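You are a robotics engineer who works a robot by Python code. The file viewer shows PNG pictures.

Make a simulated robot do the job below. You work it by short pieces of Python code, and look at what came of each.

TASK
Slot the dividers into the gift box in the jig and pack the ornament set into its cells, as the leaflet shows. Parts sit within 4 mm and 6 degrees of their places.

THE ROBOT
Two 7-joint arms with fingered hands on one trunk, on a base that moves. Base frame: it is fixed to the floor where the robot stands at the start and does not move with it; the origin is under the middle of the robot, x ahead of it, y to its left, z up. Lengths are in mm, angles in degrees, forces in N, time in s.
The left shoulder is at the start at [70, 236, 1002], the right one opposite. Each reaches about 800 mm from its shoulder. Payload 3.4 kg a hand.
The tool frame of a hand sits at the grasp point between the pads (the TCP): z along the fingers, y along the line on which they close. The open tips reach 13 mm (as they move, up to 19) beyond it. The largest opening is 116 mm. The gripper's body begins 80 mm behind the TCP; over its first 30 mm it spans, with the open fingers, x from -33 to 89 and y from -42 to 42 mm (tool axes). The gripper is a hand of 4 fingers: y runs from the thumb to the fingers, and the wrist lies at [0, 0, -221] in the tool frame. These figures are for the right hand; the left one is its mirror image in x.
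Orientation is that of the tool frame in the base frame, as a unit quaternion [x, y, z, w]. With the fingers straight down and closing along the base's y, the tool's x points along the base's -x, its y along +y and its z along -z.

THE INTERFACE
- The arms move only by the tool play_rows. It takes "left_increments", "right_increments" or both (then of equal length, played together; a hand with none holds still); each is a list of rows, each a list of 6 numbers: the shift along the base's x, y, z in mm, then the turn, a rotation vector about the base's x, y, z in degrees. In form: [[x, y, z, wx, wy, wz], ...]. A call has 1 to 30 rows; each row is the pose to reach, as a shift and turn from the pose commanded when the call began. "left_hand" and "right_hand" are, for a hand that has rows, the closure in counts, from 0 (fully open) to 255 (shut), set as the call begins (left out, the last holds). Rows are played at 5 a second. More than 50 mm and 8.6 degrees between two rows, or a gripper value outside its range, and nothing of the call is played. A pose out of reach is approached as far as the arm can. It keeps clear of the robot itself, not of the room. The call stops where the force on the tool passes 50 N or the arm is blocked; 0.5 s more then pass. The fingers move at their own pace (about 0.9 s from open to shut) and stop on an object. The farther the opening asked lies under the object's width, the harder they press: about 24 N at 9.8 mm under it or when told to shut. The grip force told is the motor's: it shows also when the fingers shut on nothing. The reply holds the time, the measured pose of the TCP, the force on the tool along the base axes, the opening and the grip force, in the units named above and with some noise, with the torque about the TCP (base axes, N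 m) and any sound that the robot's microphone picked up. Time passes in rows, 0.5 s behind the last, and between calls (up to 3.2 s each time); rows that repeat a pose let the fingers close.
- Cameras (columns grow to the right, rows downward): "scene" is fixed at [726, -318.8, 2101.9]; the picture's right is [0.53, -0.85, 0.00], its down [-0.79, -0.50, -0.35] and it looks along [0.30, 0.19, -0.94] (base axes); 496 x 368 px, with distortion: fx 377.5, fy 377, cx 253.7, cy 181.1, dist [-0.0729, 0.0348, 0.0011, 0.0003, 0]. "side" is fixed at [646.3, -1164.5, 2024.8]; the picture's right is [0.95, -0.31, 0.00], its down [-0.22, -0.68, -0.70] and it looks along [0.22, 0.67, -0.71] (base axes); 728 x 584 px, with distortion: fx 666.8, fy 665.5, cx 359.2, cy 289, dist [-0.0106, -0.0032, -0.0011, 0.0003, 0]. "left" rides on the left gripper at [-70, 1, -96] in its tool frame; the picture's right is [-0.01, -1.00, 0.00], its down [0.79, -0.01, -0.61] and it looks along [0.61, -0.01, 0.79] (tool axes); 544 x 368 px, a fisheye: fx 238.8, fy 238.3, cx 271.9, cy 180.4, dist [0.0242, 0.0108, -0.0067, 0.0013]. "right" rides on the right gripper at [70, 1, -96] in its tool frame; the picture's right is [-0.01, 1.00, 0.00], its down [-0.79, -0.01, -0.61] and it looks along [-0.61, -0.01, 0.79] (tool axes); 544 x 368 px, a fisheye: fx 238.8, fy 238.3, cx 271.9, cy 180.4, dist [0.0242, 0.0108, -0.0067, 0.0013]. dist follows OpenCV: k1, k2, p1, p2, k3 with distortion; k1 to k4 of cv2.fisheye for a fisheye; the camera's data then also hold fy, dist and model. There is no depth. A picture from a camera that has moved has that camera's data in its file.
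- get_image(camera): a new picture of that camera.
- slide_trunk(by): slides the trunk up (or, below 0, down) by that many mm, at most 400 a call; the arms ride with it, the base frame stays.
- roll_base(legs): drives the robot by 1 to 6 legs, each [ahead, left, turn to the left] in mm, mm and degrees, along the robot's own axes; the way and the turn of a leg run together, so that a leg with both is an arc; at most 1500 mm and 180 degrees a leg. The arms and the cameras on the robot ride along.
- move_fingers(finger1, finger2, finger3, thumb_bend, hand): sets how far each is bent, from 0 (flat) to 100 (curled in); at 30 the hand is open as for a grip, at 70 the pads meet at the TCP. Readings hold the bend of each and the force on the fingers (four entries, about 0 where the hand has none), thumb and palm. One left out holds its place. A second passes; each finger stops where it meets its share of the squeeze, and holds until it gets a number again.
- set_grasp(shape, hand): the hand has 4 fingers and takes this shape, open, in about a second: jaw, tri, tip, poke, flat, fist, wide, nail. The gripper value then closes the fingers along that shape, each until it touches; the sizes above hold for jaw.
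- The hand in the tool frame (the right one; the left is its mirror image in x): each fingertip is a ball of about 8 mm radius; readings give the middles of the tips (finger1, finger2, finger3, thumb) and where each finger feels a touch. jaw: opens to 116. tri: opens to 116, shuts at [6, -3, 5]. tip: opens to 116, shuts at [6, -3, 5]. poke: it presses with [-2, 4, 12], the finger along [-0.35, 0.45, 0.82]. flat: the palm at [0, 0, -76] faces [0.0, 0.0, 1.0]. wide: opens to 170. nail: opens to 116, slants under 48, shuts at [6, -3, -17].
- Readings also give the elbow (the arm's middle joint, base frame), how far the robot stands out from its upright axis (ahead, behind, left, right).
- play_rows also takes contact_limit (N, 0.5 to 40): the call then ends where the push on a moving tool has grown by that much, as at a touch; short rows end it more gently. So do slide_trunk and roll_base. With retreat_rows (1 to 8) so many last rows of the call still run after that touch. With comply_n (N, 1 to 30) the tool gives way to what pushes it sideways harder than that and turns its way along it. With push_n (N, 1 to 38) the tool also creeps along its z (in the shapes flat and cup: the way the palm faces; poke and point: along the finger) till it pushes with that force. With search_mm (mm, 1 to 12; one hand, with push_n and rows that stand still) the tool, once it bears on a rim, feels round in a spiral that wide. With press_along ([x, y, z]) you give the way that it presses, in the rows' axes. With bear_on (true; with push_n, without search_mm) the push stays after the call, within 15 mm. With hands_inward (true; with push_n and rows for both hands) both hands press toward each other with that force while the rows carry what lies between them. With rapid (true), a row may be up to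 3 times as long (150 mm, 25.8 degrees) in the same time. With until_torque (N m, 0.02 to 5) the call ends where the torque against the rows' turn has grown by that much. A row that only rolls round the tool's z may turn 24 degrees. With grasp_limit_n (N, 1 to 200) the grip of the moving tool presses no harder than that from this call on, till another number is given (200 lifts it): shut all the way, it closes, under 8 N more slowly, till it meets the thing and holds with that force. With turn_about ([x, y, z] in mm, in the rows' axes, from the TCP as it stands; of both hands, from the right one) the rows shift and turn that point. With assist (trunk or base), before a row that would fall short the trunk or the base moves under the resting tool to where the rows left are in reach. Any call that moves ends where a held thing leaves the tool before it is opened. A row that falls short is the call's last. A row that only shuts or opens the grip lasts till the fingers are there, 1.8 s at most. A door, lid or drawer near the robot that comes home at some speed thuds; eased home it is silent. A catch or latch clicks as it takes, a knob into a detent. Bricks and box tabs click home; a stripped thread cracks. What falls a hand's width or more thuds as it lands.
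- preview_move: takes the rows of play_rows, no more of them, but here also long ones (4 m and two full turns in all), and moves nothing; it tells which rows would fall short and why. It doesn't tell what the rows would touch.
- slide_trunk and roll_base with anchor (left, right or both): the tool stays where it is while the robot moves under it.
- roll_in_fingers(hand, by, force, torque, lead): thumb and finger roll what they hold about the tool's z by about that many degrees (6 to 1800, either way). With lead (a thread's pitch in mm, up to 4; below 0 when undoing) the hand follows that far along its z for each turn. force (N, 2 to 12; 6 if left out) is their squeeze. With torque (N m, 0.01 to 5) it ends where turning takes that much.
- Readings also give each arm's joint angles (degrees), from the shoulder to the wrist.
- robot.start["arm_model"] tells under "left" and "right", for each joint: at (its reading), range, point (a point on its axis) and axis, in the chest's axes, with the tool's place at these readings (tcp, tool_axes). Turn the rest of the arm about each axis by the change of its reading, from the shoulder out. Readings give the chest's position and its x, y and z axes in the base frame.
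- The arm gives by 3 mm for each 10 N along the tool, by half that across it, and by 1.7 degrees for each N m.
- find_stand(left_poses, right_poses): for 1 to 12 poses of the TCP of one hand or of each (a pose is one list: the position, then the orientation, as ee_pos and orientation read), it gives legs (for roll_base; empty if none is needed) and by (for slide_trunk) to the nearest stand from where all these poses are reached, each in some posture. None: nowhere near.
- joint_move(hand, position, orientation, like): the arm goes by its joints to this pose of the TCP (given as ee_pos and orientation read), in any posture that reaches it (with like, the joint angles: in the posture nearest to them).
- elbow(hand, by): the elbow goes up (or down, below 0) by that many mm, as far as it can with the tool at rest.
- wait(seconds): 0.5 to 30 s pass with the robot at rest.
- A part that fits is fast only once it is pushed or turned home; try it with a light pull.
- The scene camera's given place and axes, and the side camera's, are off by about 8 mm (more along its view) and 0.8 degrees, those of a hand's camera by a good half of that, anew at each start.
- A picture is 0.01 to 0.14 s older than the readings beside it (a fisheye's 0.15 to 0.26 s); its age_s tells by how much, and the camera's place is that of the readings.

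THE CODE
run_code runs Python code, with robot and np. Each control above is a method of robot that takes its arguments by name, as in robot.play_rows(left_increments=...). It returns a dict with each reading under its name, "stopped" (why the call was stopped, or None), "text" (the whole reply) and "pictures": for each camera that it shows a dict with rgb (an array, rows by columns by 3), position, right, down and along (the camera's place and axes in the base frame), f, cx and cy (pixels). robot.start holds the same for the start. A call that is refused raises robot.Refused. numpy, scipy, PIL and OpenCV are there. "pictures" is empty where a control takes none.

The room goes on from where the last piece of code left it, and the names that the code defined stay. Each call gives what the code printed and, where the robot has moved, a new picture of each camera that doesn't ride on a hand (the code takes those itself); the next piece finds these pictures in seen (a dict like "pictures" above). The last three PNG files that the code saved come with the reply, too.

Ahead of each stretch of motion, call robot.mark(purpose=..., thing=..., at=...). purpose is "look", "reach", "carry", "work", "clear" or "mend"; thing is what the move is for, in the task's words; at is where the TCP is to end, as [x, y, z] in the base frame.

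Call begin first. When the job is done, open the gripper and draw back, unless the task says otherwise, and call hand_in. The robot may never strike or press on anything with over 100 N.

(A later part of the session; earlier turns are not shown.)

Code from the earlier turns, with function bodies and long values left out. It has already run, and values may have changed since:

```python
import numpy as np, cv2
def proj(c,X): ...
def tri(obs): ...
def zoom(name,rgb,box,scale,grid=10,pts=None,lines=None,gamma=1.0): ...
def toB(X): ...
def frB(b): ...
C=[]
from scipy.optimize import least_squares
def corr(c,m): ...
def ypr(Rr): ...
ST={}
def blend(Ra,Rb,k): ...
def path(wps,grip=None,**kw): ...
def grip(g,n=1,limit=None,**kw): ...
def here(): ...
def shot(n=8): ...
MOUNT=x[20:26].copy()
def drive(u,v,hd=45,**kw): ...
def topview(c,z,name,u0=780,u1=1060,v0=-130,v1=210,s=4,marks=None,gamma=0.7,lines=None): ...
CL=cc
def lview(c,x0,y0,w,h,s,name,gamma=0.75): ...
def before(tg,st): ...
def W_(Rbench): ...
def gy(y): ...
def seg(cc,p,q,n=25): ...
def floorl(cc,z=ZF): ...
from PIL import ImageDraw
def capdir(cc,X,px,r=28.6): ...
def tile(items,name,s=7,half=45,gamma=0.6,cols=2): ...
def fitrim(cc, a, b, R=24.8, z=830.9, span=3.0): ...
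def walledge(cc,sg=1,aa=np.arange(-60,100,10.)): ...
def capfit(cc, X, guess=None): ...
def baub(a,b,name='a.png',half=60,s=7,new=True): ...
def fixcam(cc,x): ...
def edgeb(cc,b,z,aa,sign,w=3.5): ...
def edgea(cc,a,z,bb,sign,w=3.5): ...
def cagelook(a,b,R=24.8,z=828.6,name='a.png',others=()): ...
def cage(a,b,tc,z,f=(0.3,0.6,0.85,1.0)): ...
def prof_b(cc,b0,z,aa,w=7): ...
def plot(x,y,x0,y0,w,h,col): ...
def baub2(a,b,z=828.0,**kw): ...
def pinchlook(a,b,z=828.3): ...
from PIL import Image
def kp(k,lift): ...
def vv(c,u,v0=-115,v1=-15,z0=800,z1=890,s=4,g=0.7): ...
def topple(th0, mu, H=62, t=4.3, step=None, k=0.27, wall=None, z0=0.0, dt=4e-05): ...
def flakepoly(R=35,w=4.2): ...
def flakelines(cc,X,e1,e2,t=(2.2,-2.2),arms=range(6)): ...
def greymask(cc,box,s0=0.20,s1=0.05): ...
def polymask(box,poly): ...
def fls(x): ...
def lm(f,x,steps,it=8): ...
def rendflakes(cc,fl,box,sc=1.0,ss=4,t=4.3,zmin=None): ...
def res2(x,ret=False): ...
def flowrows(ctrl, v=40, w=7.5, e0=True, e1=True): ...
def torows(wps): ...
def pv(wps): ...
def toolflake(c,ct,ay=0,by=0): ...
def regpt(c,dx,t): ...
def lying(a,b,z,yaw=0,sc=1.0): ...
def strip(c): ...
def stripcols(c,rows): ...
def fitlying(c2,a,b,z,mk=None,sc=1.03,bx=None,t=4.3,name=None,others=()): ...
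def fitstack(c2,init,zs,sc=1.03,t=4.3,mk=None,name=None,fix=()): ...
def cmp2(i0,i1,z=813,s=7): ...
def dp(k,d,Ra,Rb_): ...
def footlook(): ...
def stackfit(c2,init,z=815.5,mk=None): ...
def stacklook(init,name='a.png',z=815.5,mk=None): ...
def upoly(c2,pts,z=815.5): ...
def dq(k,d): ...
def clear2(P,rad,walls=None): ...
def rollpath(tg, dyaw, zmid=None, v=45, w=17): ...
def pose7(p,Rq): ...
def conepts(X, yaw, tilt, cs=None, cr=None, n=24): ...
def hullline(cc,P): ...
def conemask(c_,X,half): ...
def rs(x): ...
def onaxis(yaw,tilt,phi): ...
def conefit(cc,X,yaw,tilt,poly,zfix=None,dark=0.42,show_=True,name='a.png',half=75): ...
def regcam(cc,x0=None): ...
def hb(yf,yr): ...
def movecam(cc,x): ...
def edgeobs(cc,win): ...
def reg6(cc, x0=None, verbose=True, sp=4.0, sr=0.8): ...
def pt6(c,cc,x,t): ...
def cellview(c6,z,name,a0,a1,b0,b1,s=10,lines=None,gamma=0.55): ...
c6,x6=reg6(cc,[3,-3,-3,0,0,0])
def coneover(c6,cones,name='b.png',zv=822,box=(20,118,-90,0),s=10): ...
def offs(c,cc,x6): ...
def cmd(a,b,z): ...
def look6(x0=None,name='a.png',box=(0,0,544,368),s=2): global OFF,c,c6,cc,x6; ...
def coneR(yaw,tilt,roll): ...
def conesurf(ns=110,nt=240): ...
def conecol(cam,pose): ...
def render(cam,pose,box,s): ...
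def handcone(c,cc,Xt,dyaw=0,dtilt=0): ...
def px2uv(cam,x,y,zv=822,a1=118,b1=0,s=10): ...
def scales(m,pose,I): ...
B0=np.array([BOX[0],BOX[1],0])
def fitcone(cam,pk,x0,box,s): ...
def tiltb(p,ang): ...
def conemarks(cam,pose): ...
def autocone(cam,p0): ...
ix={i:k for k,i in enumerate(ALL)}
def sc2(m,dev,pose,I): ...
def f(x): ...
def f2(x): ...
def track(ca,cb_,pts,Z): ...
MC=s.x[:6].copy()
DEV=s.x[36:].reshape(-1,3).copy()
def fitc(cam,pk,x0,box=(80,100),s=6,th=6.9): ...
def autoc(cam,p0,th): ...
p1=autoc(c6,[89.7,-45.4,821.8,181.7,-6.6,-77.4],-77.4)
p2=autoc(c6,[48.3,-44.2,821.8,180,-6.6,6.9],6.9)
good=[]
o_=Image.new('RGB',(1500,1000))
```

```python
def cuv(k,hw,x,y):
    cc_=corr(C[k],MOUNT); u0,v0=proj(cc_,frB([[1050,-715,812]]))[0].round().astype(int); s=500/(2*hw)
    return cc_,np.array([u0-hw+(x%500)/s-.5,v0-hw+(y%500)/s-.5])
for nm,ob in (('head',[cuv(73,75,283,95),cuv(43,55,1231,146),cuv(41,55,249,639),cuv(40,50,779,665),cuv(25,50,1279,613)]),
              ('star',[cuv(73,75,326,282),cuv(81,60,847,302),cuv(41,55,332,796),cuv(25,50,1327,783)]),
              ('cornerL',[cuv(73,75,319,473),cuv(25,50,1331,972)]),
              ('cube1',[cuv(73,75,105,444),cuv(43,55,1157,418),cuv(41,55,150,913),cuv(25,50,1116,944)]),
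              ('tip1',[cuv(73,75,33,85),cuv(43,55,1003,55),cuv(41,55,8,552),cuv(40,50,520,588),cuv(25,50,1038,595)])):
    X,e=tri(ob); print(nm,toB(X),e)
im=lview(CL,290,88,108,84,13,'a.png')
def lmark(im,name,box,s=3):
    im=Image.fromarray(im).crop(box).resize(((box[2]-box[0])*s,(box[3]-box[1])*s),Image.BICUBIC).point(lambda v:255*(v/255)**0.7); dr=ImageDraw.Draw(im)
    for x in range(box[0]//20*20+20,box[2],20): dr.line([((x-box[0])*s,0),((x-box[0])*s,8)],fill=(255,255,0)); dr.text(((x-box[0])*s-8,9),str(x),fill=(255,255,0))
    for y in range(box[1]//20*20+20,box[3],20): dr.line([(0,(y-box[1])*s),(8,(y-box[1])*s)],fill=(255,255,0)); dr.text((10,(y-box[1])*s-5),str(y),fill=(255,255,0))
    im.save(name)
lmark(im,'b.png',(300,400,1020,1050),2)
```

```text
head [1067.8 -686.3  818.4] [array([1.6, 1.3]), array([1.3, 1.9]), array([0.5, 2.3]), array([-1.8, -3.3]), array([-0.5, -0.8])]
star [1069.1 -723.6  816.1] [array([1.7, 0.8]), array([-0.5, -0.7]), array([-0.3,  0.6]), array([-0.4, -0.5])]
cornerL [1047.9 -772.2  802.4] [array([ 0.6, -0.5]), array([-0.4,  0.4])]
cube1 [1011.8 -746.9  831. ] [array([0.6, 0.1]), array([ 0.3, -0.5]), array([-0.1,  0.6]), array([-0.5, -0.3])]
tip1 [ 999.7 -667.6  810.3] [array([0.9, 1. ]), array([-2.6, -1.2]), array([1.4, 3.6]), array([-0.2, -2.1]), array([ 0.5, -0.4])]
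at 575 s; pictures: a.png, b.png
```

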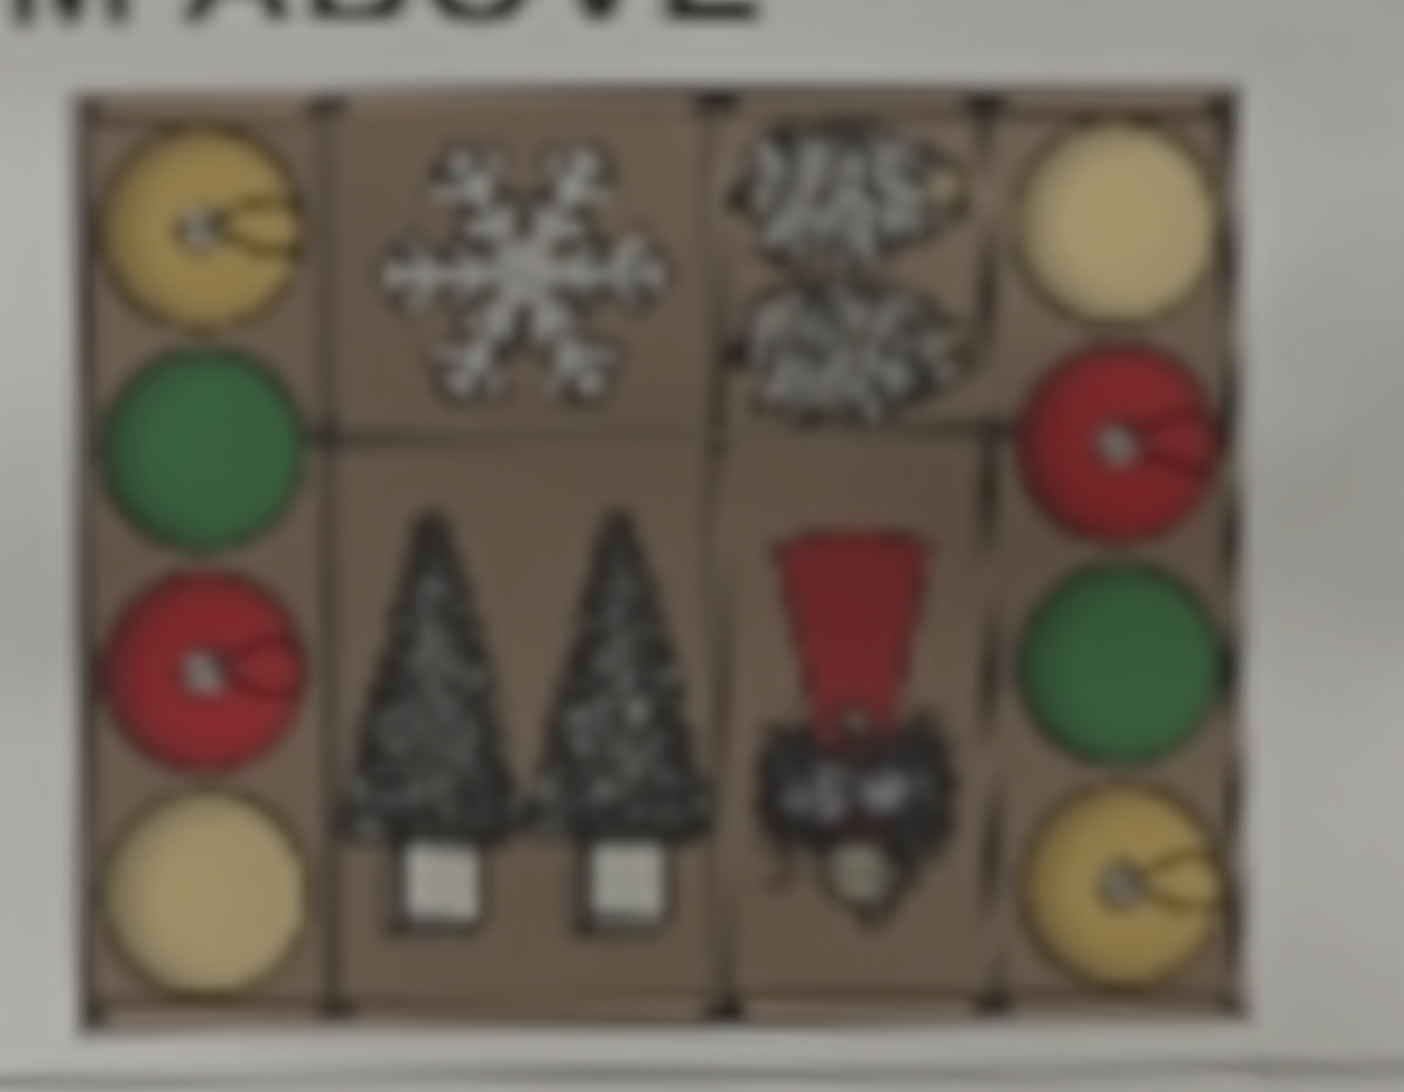

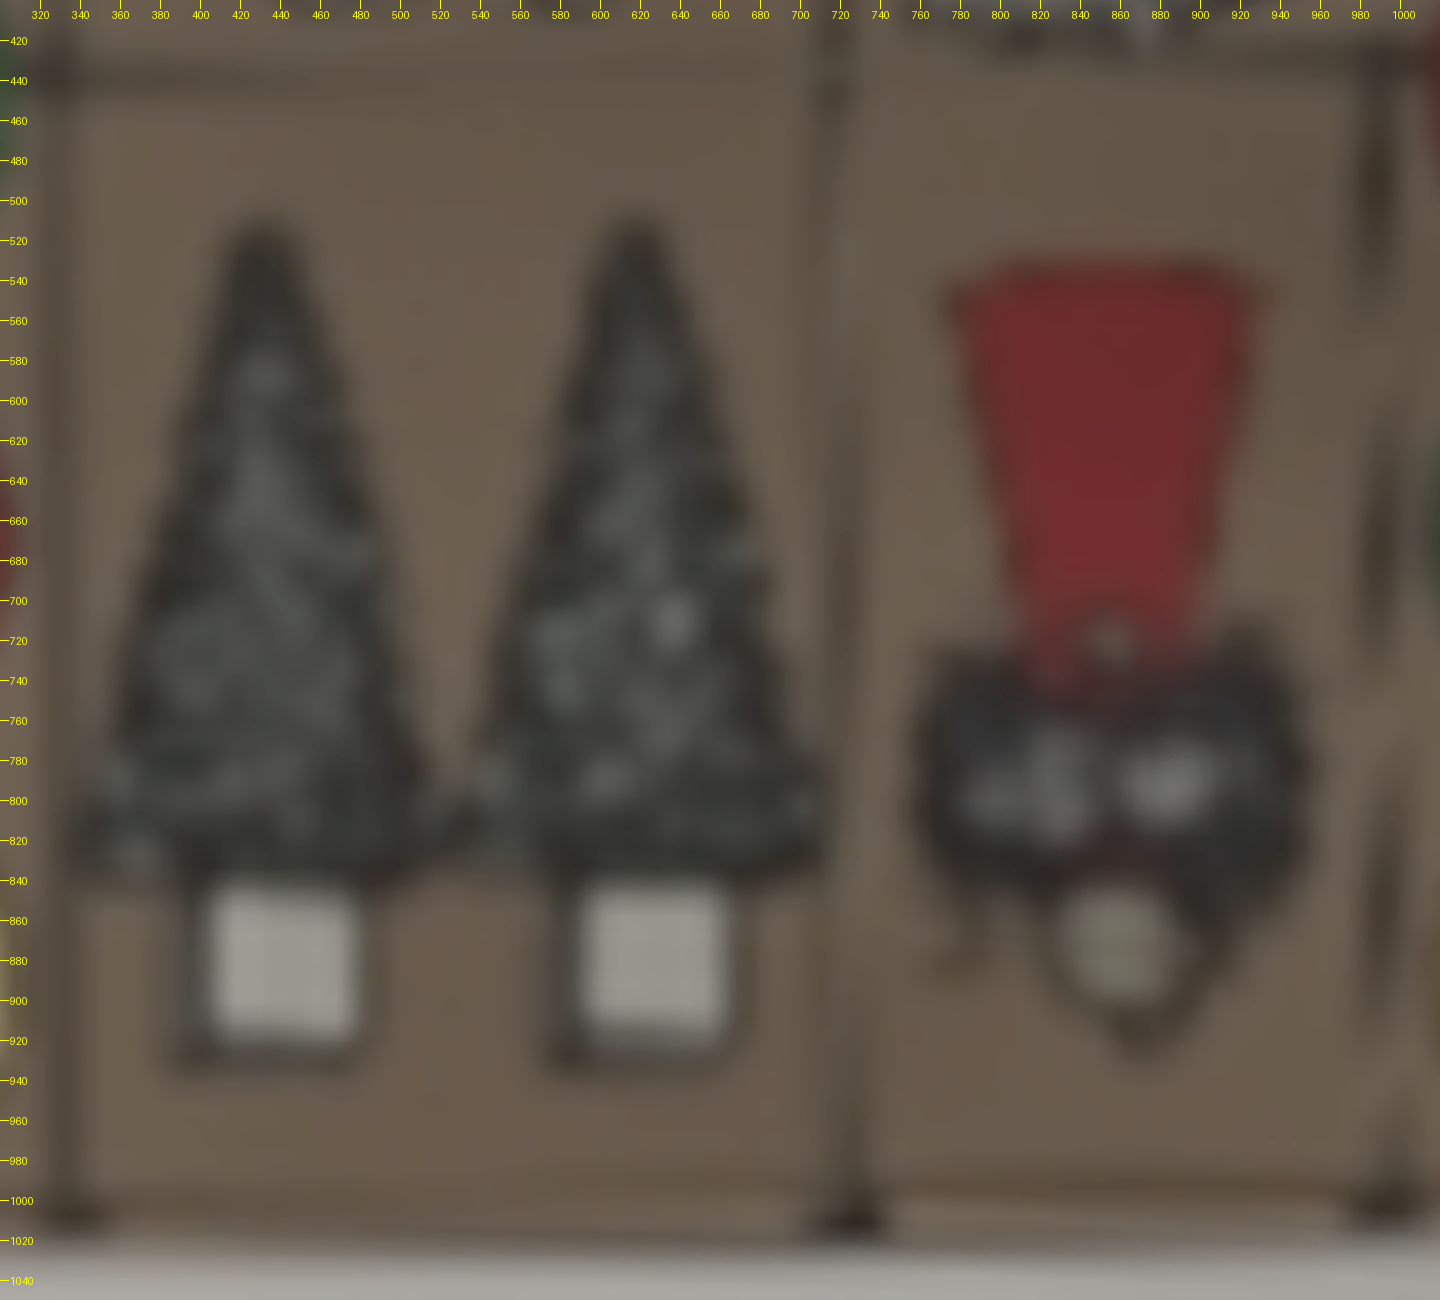

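```python
offr=np.array([-19,0,4.5]); XH=np.array([1067.8,-686.3,818.]); Rp=onaxis(4.4,10,0); gA=XH-Rp.apply(offr); print(gA,ypr(W_(Rp)))
# how low the pinch can go in the angel's cell, by hand pitch
for pt in (24,28,32,36):
    Rq=onaxis(90,pt,0); best=None
    for z in np.arange(875,825,-0.5):
        ah=5-np.sqrt(83**2-(z-807)**2)
        cl=[clear2(Rq.apply(H[:,:3]-offr)+[ah,-47.8,z],H[:,3]-0.5) for H in (hb(8,15),hb(19,19))]
        if np.min(cl)<0.8: break
        best=(z,round(ah,1),round(np.degrees(np.arcsin((z-807)/83)),1),np.min(cl,0).tolist())
    print(pt,best,ypr(W_(Rq)))
TRAYST=(478,-530)
pre=before(gA+[0,-12,72],TRAYST); print(pre,here())
h=here(); n=24; ks=np.cumsum([0.35,0.75]+[1]*20+[0.7,0.3]); ks/=ks[-1]
w=[(h+(pre-h)*k+[0,0,10*np.sin(np.pi*k)],W_(onaxis(180-175.6*k,10*k,0))) for k in ks]; pv(w)
```

```text
[1066.4 -668.4  825.7] [-85.67, -0.76, 9.97]
24 (np.float64(850.5), np.float64(-65.7), np.float64(31.6), [145.0, 4.9, 129.5, 38.7, 70.4, 1.0, 1.1, 72.9]) [-0.0, -24.0, 0.0]
28 (np.float64(850.5), np.float64(-65.7), np.float64(31.6), [139.3, 7.5, 129.3, 38.1, 70.1, 0.9, 0.9, 69.8]) [-0.0, -28.0, 0.0]
32 (np.float64(851.0), np.float64(-65.4), np.float64(32.0), [133.5, 10.7, 129.2, 37.8, 69.9, 1.0, 1.1, 66.4]) [-0.0, -32.0, 0.0]
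36 (np.float64(851.0), np.float64(-65.4), np.float64(32.0), [127.7, 13.4, 129.0, 37.1, 69.4, 0.8, 0.9, 62.6]) [-0.0, -36.0, 0.0]
[ 983.3 -208.9  897.7] [953.8  29.7 893.8]
24 every row is in reach
at 575 s; pictures: scene, side
```

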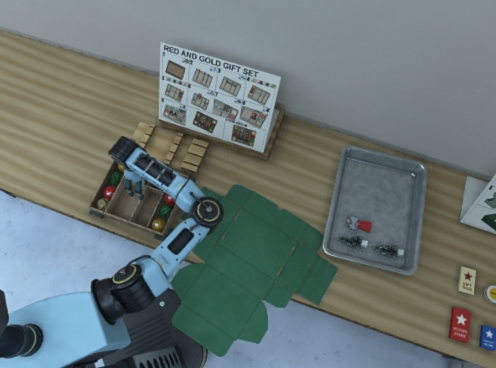

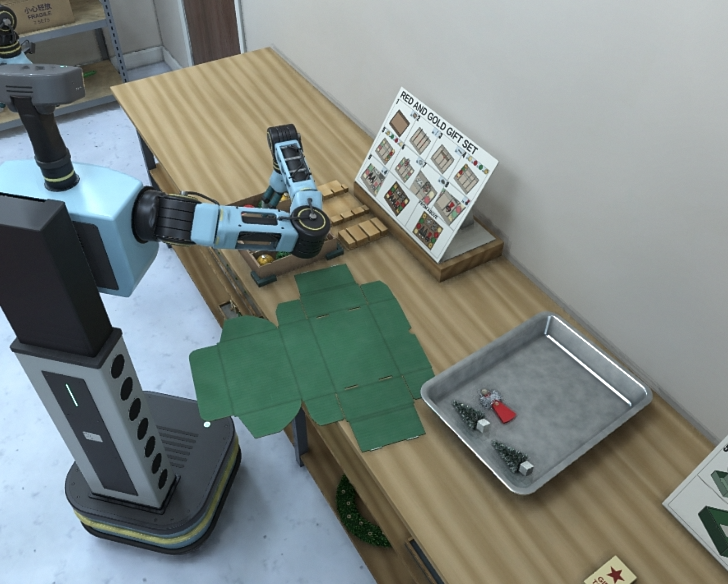

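```python
Rp=onaxis(4.4,2,0); gA=XH-Rp.apply(offr)
robot.mark(purpose='reach',thing='angel',at=frB(gA).tolist())
pre=before(gA+[0,-22,70],TRAYST); h=here()
w=[(h+(pre-h)*k+[0,0,10*np.sin(np.pi*k)],W_(onaxis(180-175.6*k,2*k,0))) for k in ks]
r=path(w,grip=gy(26))
if not r['stopped'] and np.linalg.norm(toB(ST['m'])-pre)<6:
    r=drive(*TRAYST)
```

```text
t 580.7 stop None | est [ 983.2 -218.8  893.3] [-85.8, -0.16, 1.9] meas [ 983.2 -219.2  893.4] F [ 0.3 -0.4  0.5] M [-0.01, 0.02, -0.01] gap 36.4 grip 0.1 ff [0.0, 0.0, 0.0, 0.0, 0.0, 0.0]
   tips [[18.7, 25.6, 4.5], [-19.2, 26.8, 5.0], [-19.2, -26.3, 4.7], [18.0, -25.6, 5.4]] q [30.8, 119.8, -56.2, 110.9, 110.1, -61.2, 35.4] chest 1141.1 base [394.8 -58.5] 45.3
t 583.7 stop None | est [1074.4 -692.5  893.4] [-85.77, -0.19, 1.71] meas [1074.4 -692.5  893.4] F [1.2 0.1 0.8] M [-0.01, 0.02, 0.01] gap 36.4 grip 0.0 ff [0.0, 0.1, 0.0, 0.0, 0.1, 0.1]
   tips [[18.7, 25.6, 4.5], [-19.2, 26.8, 5.0], [-19.2, -26.3, 4.7], [18.0, -25.6, 5.4]] q [30.7, 119.7, -56.1, 110.9, 110.0, -61.3, 35.5] chest 1140.3 base [ 485.4 -537.1] 45.4
at 584 s; pictures: scene, side
```

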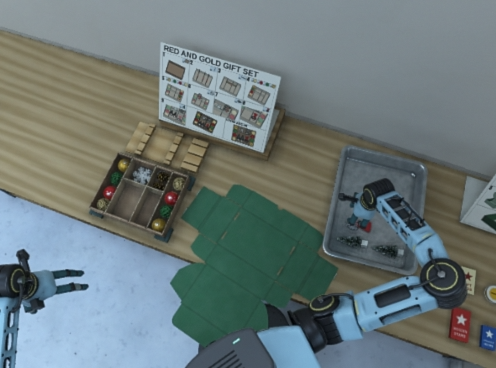

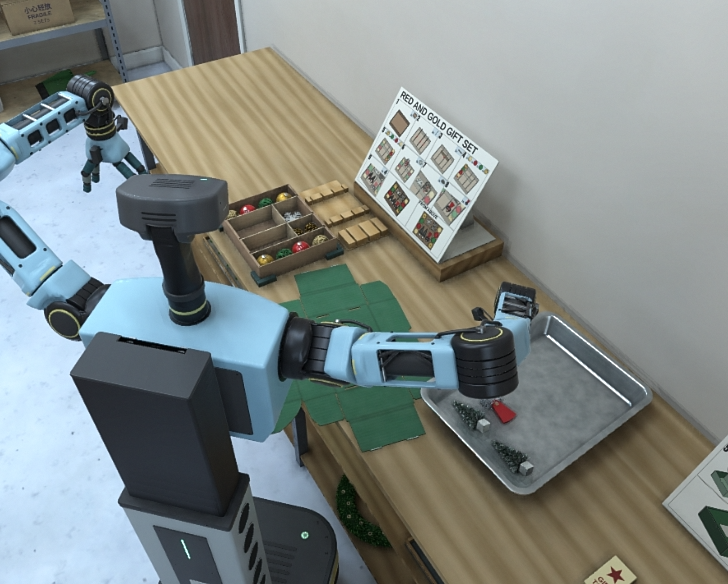

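```python
c=shot(); cc=corr(c,MOUNT)
Image.fromarray(c['rgb']).resize((1088,736)).point(lambda v:255*(v/255)**0.75).save('a.png')
topview(cc,818,'b.png',960,1120,-790,-650,7,gamma=0.7,marks=[(XH[0],XH[1],7.8)])
```

```text
shot 190
at 584 s; pictures: a.png, b.png
```

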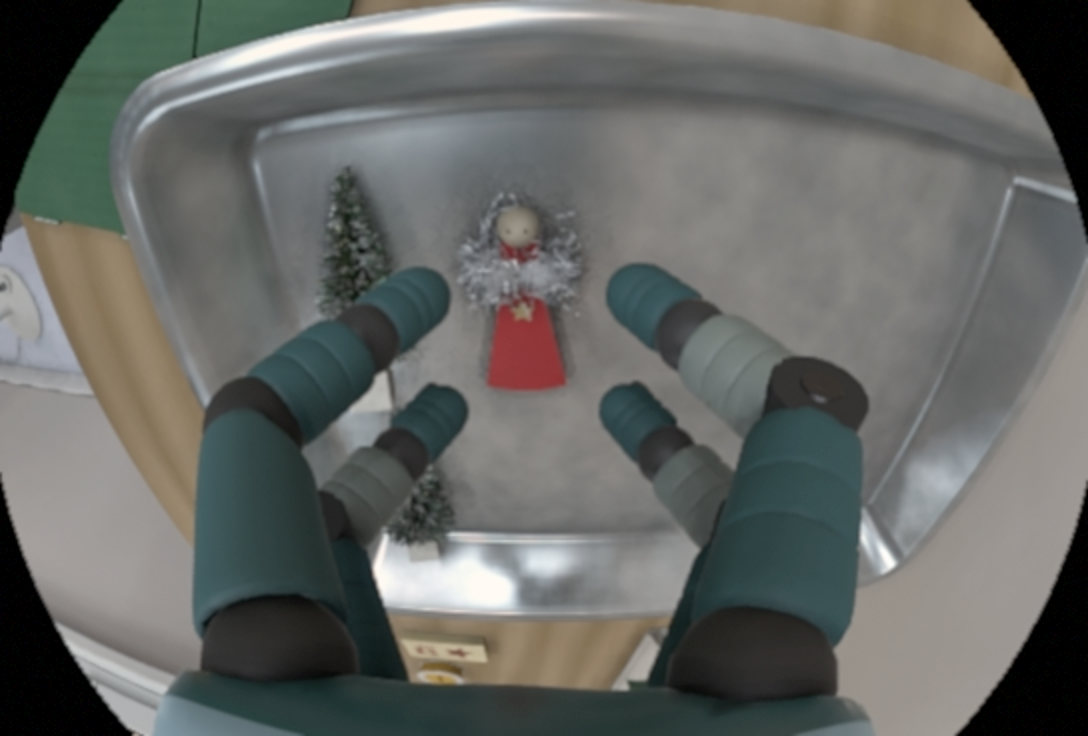

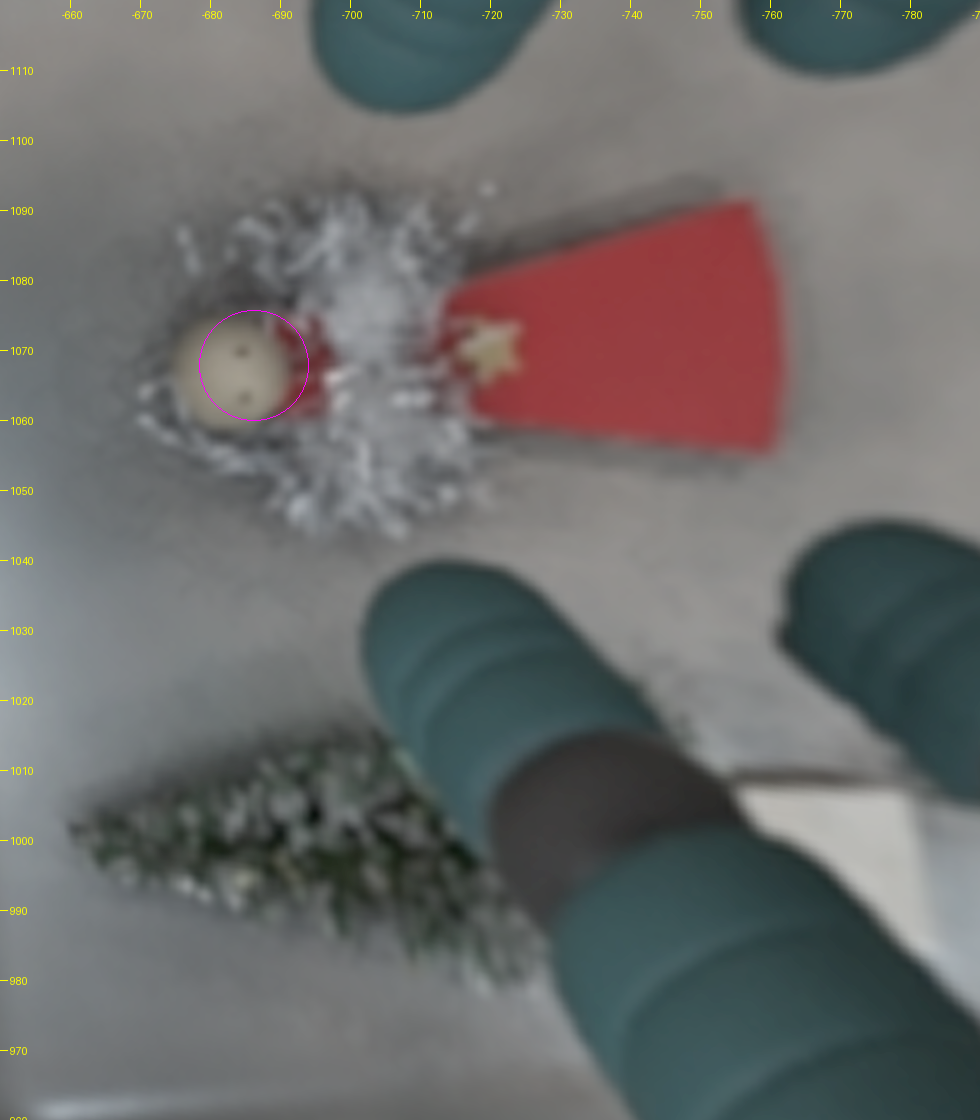

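```python
XH=np.array([1066.5,-683.3,818.]); Rp=onaxis(4.7,2,0); gA=XH-Rp.apply(offr); tg=gA+[0,0,22]
w=flowrows([(tg+[1,-3,22],W_(Rp)),(tg,W_(Rp))],v=22,w=6)
r=path(w,grip=gy(22))
```

```text
t 585.2 stop None | est [1064.2 -664.8  846. ] [-85.33, -0.13, 2.06] meas [1064.  -664.9  846.2] F [0.2 0.3 0.8] M [0.02, 0.01, -0.02] gap 27.8 grip 0.1 ff [0.0, 0.0, 0.1, 0.0, 0.0, 0.0]
   tips [[19.3, 22.3, 4.3], [-18.9, 22.5, 4.3], [-18.9, -22.3, 4.8], [17.6, -22.8, 4.9]] q [26.5, 113.3, -56.0, 112.6, 102.6, -56.1, 43.3] chest 1139.7 base [ 485.4 -537.1] 45.4
at 585 s; pictures: scene, side
```

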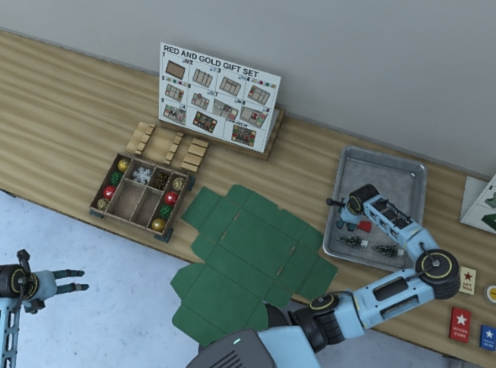

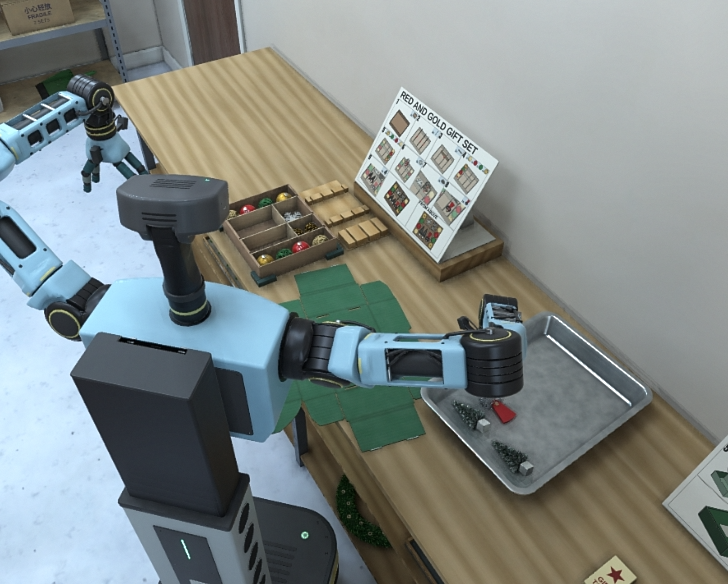

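```python
c=shot(); cc=corr(c,MOUNT)
def ring(cam,X,rad):
    d=frB(X)-cam['position']; d/=np.linalg.norm(d); e1=np.cross(d,[0,0,1.]); e1/=np.linalg.norm(e1); e2=np.cross(d,e1); t=np.linspace(0,2*np.pi,40)
    return proj(cam,frB(X)+rad*(np.cos(t)[:,None]*e1+np.sin(t)[:,None]*e2))
zoom('a.png',c['rgb'],(200,120,340,280),7,grid=10,gamma=0.7,lines=[ring(cc,XH,8)])
cp_=corr(C[190],MOUNT); zoom('b.png',cp_['rgb'],(220,90,300,200),10,grid=10,gamma=0.7,lines=[ring(cp_,XH,8)])
```

```text
shot 191
at 585 s; pictures: a.png, b.png
```

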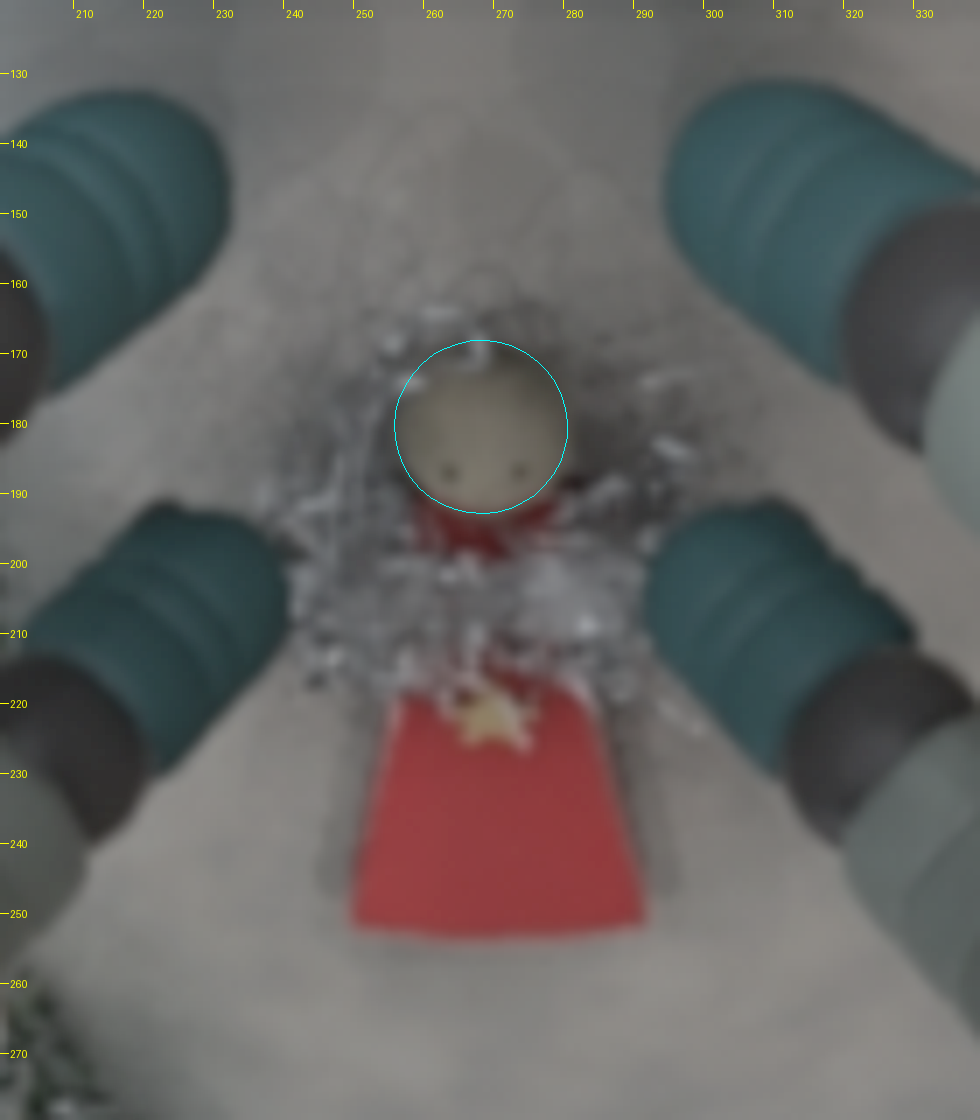

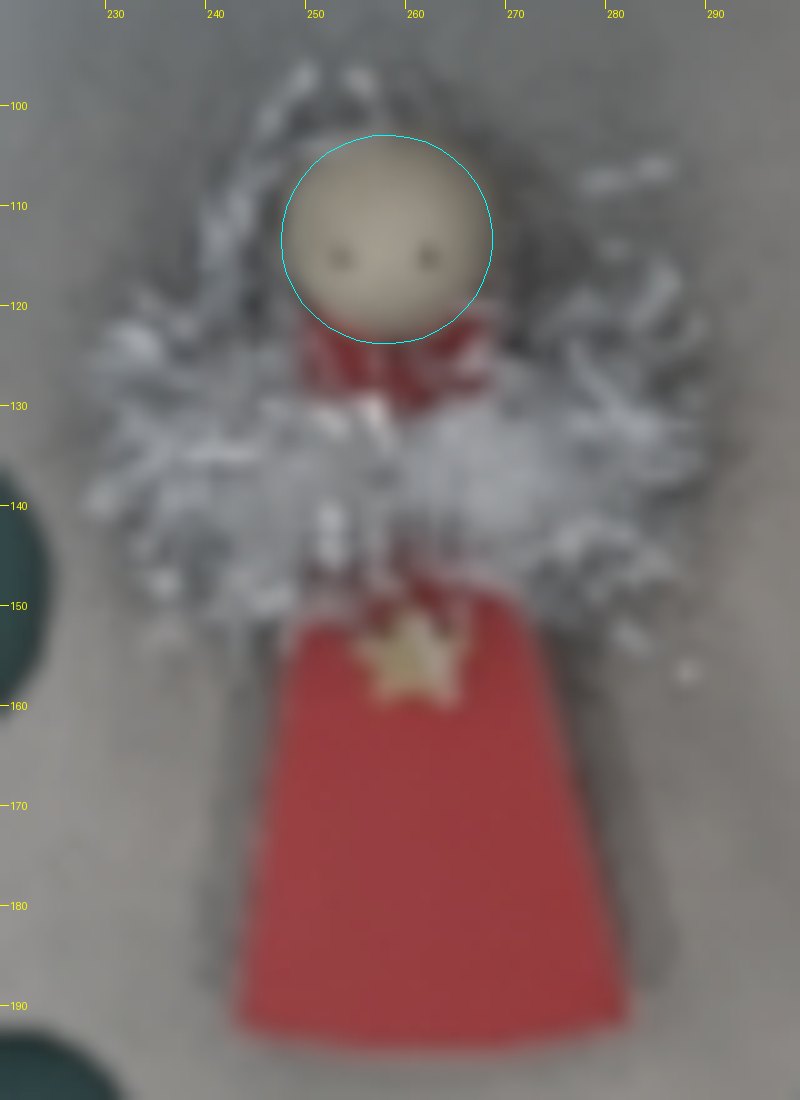

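```python
A_=lambda x,y:(cc,np.array([200+x/7-.5,120+y/7-.5])); B_=lambda x,y:(cp_,np.array([220+x/10-.5,90+y/10-.5]))
AN={}
for nm,p,q in (('head',(484,429),(386,236)),('eyeL',(449,472),(342,257)),('eyeR',(519,471),(429,257)),('star',(494,716),(411,660)),('hemL',(350,926),(232,1030)),('hemR',(648,924),(631,1026)),('hemM',(498,938),(432,1052))):
    X,e=tri([A_(*p),B_(*q)]); AN[nm]=toB(X); print(nm,toB(X),e)
print('tips',[toB(c['p']+c['R'].apply(t)).round(1).tolist() for t in c['tips']])
```

```text
head [1066.6 -682.4  819.6] [array([-0.2,  0. ]), array([ 0.2, -0. ])]
eyeL [1063.7 -681.2  827.9] [array([ 0., -0.]), array([-0.,  0.])]
eyeR [1069.9 -681.1  827.3] [array([ 0.1, -0. ]), array([-0.1,  0. ])]
star [1070.  -719.   819.8] [array([-0.1,  0. ]), array([ 0.1, -0. ])]
hemL [1054.8 -762.9  815.1] [array([-0.4,  0.1]), array([ 0.3, -0. ])]
hemR [1092.1 -760.3  814.5] [array([-0.1,  0. ]), array([ 0.1, -0. ])]
hemM [1073.6 -765.2  813.9] [array([-0.2,  0. ]), array([ 0.1, -0. ])]
tips [[1084.9, -643.6, 842.4], [1088.2, -681.6, 841.0], [1043.5, -685.2, 840.5], [1040.1, -648.9, 841.7]]
at 585 s; pictures: none, as the robot has not moved
```

```python
XH=np.array([1066.6,-682.4,818.6]); gA=XH-Rp.apply(offr); h=here()
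r=path([(h+(gA-h)*k,W_(Rp)) for k in (0.18,0.5,0.8,0.95,1.0)])
```

```text
t 586.6 stop None | est [1064.9 -663.8  823.1] [-85.28, -0.12, 2.07] meas [1064.8 -663.9  822.8] F [ 0.4  0.2 -0.2] M [-0.02, 0.0, -0.02] gap 27.8 grip 0.1 ff [0.2, 0.0, 0.1, 0.0, 0.0, 0.0]
   tips [[19.3, 22.3, 4.3], [-18.9, 22.5, 4.3], [-18.9, -22.3, 4.8], [17.6, -22.8, 4.9]] q [24.8, 110.3, -57.1, 111.1, 100.0, -53.8, 44.3] chest 1139.7 base [ 485.4 -537.1] 45.4
at 587 s; pictures: scene, side
```

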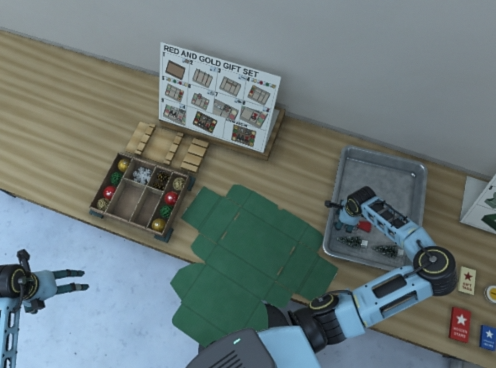

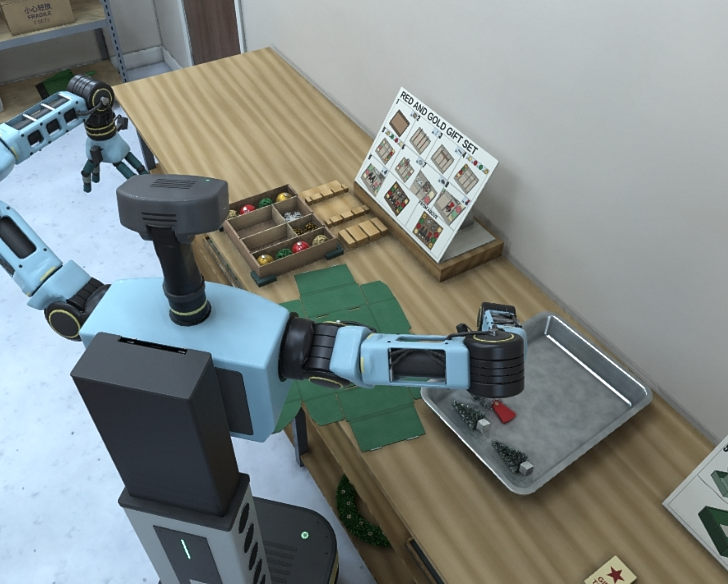

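```python
c=shot(); cc=corr(c,MOUNT)
def tipring(c,cc,i): return ring(cc,toB(c['p']+c['R'].apply(c['tips'][i])),8)
zoom('a.png',c['rgb'],(200,150,340,290),7,grid=10,gamma=0.6,lines=[ring(cc,XH,8),tipring(c,cc,1),tipring(c,cc,2),proj(cc,frB([AN['hemL'],AN['hemM'],AN['hemR']]))])
```

```text
shot 192
at 587 s; pictures: a.png
```

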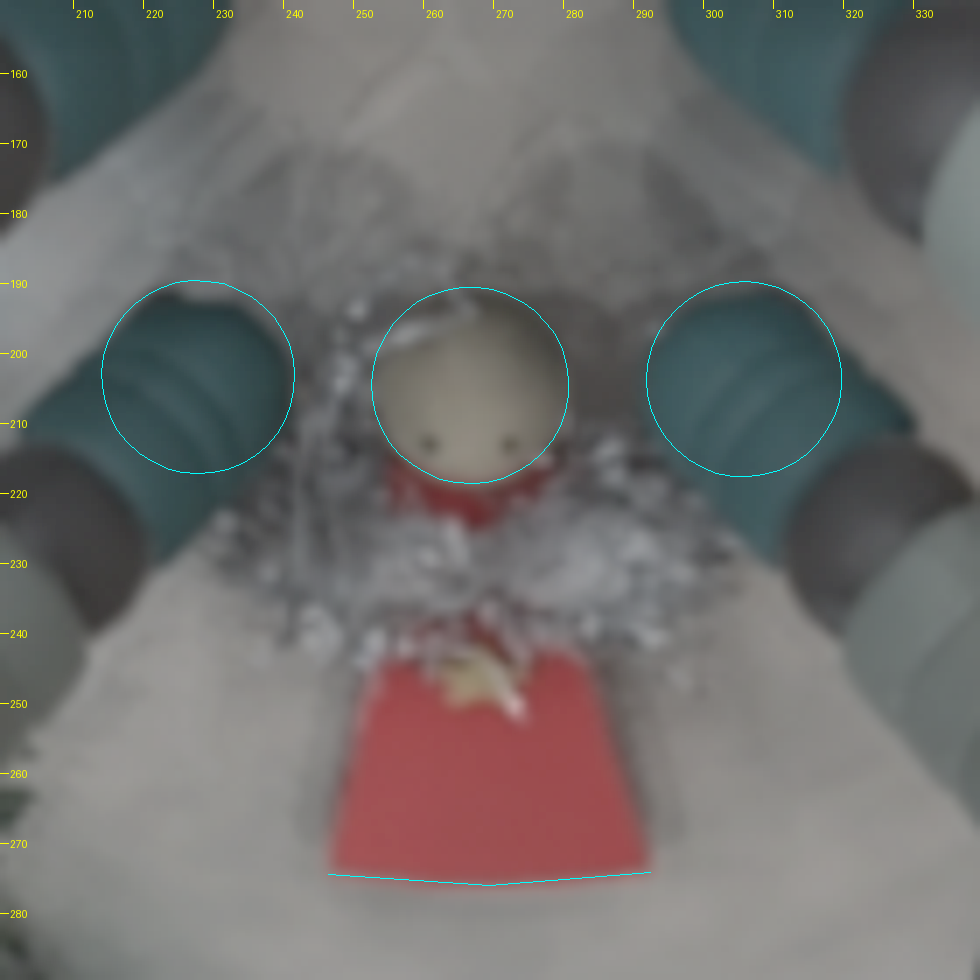

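```python
r=grip(255,n=1,limit=7)
```

```text
t 588.2 stop None | est [1064.9 -663.8  823. ] [-85.28, -0.11, 2.08] meas [1064.9 -663.9  822.8] F [-0.5  0.2  0.1] M [0.01, -0.02, 0.02] gap 0.0 grip 6.8 ff [0.1, 0.1, 0.0, 0.0, 0.0, 0.1]
   tips [[19.1, 8.7, 5.7], [-18.6, 6.0, 3.7], [-19.5, -6.3, 4.2], [18.6, -3.7, 3.6]] q [24.8, 110.3, -57.1, 111.1, 100.0, -53.8, 44.4] chest 1139.7 base [ 485.4 -537.1] 45.4
at 588 s; pictures: scene, side
```

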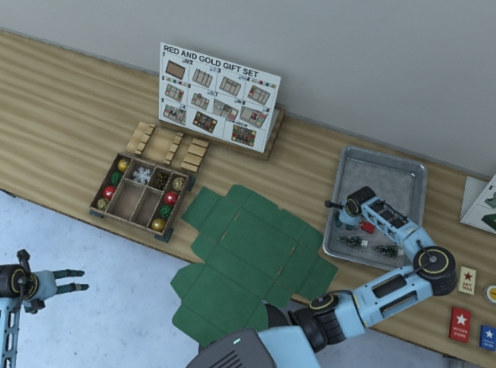

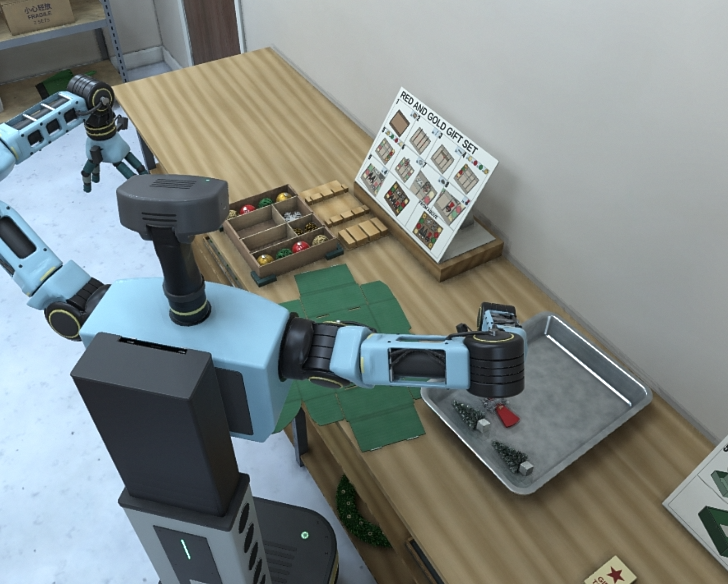

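```python
c=shot(); cc=corr(c,MOUNT)
zoom('a.png',c['rgb'],(200,150,340,290),7,grid=10,gamma=0.6,lines=[ring(cc,XH,8),tipring(c,cc,1),tipring(c,cc,2),proj(cc,frB([AN['hemL'],AN['hemM'],AN['hemR']]))])
```

```text
shot 193
at 588 s; pictures: a.png
```

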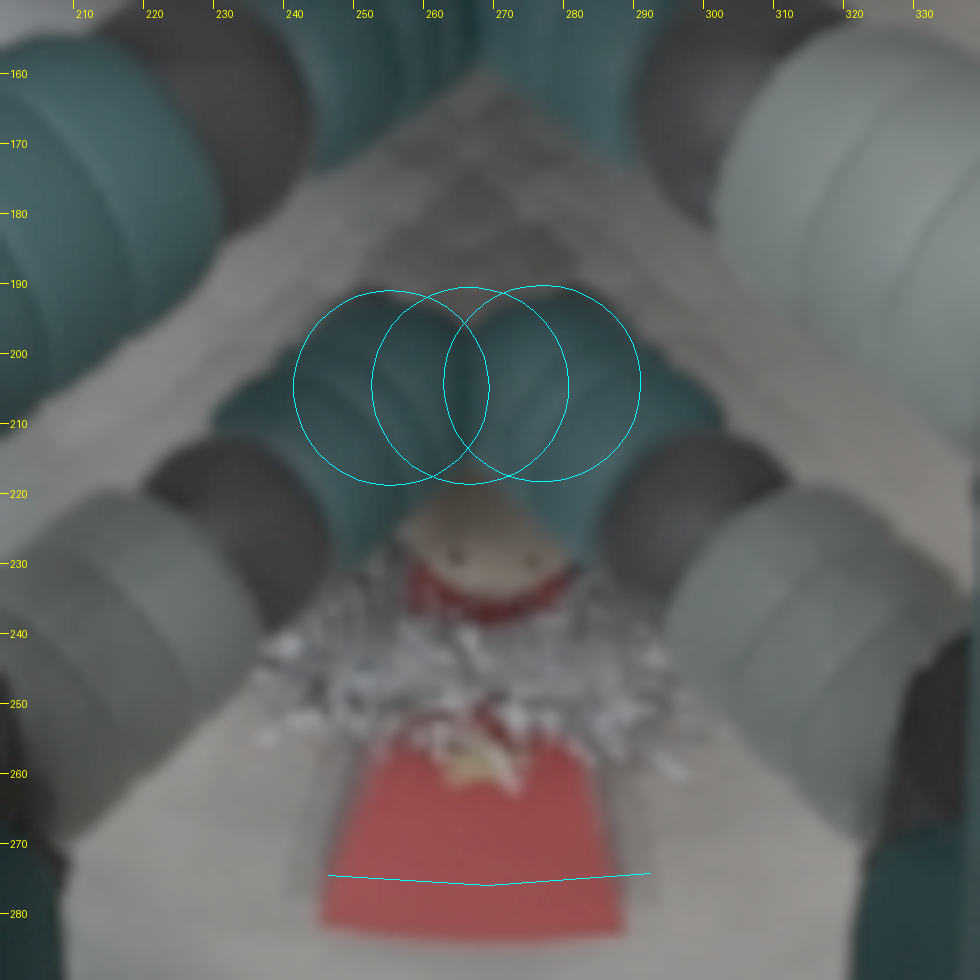

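```python
XW=np.array([1070.0,-722.5,817.5]); Rp=onaxis(4.3,3,2); gA=XW-Rp.apply(offr); tg=gA+[0,0,24]
robot.mark(purpose='mend',thing='angel',at=frB(gA).tolist())
h=here(); R0=ST['cR']
w=[(h+[0,1,2],R0),(h+[0,1,10],R0),(h+(tg-h)*[0.15,0.15,0]+[0,0,21],blend(R0,W_(Rp),0.4)),(h+(tg-h)*[0.55,0.55,0]+[0,0,26],W_(Rp)),(h+(tg-h)*[0.9,0.9,0]+[0,0,25],W_(Rp)),(tg,W_(Rp))]
r=path(w,grip=gy(37))
```

```text
t 590.0 stop None | est [1068.8 -703.3  846.6] [-85.52, -2.31, 3.07] meas [1068.9 -703.   846.4] F [-0.2 -0.4 -0.4] M [-0.01, 0.01, -0.01] gap 57.7 grip 0.0 ff [0.0, 0.1, 0.0, 0.1, 0.0, 0.0]
   tips [[19.6, 37.3, 4.4], [-18.8, 37.6, 4.2], [-18.7, -36.7, 4.3], [18.5, -37.0, 5.1]] q [28.6, 116.0, -61.6, 108.0, 110.1, -55.6, 32.1] chest 1139.7 base [ 485.4 -537.1] 45.4
at 590 s; pictures: scene, side
```

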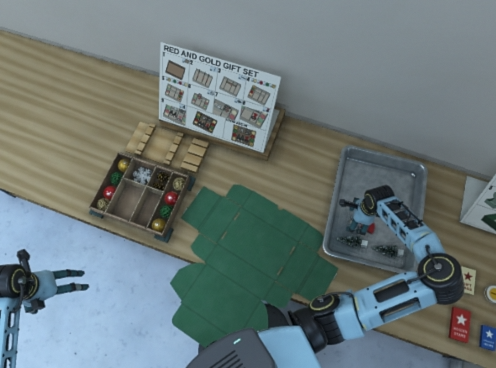

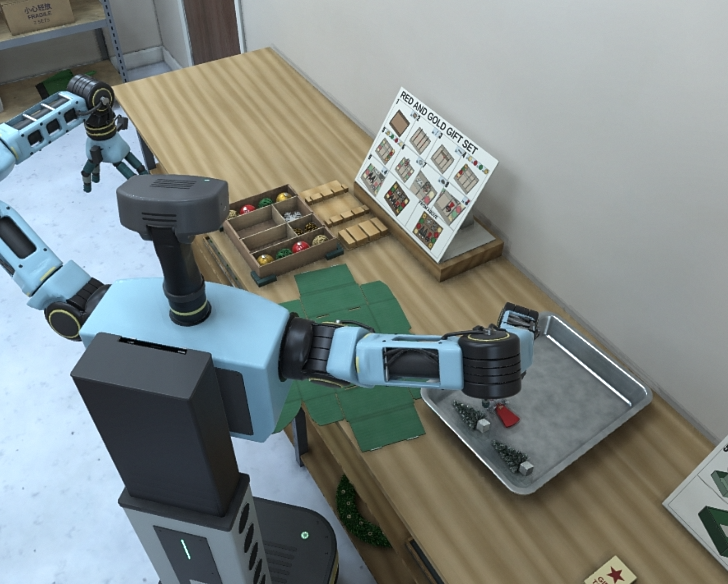

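```python
c=shot(); cc=corr(c,MOUNT)
Image.fromarray(c['rgb']).resize((1088,736)).point(lambda v:255*(v/255)**0.7).save('a.png')
topview(cc,816,'b.png',970,1120,-800,-660,7,gamma=0.7)
```

```text
shot 194
at 590 s; pictures: a.png, b.png
```

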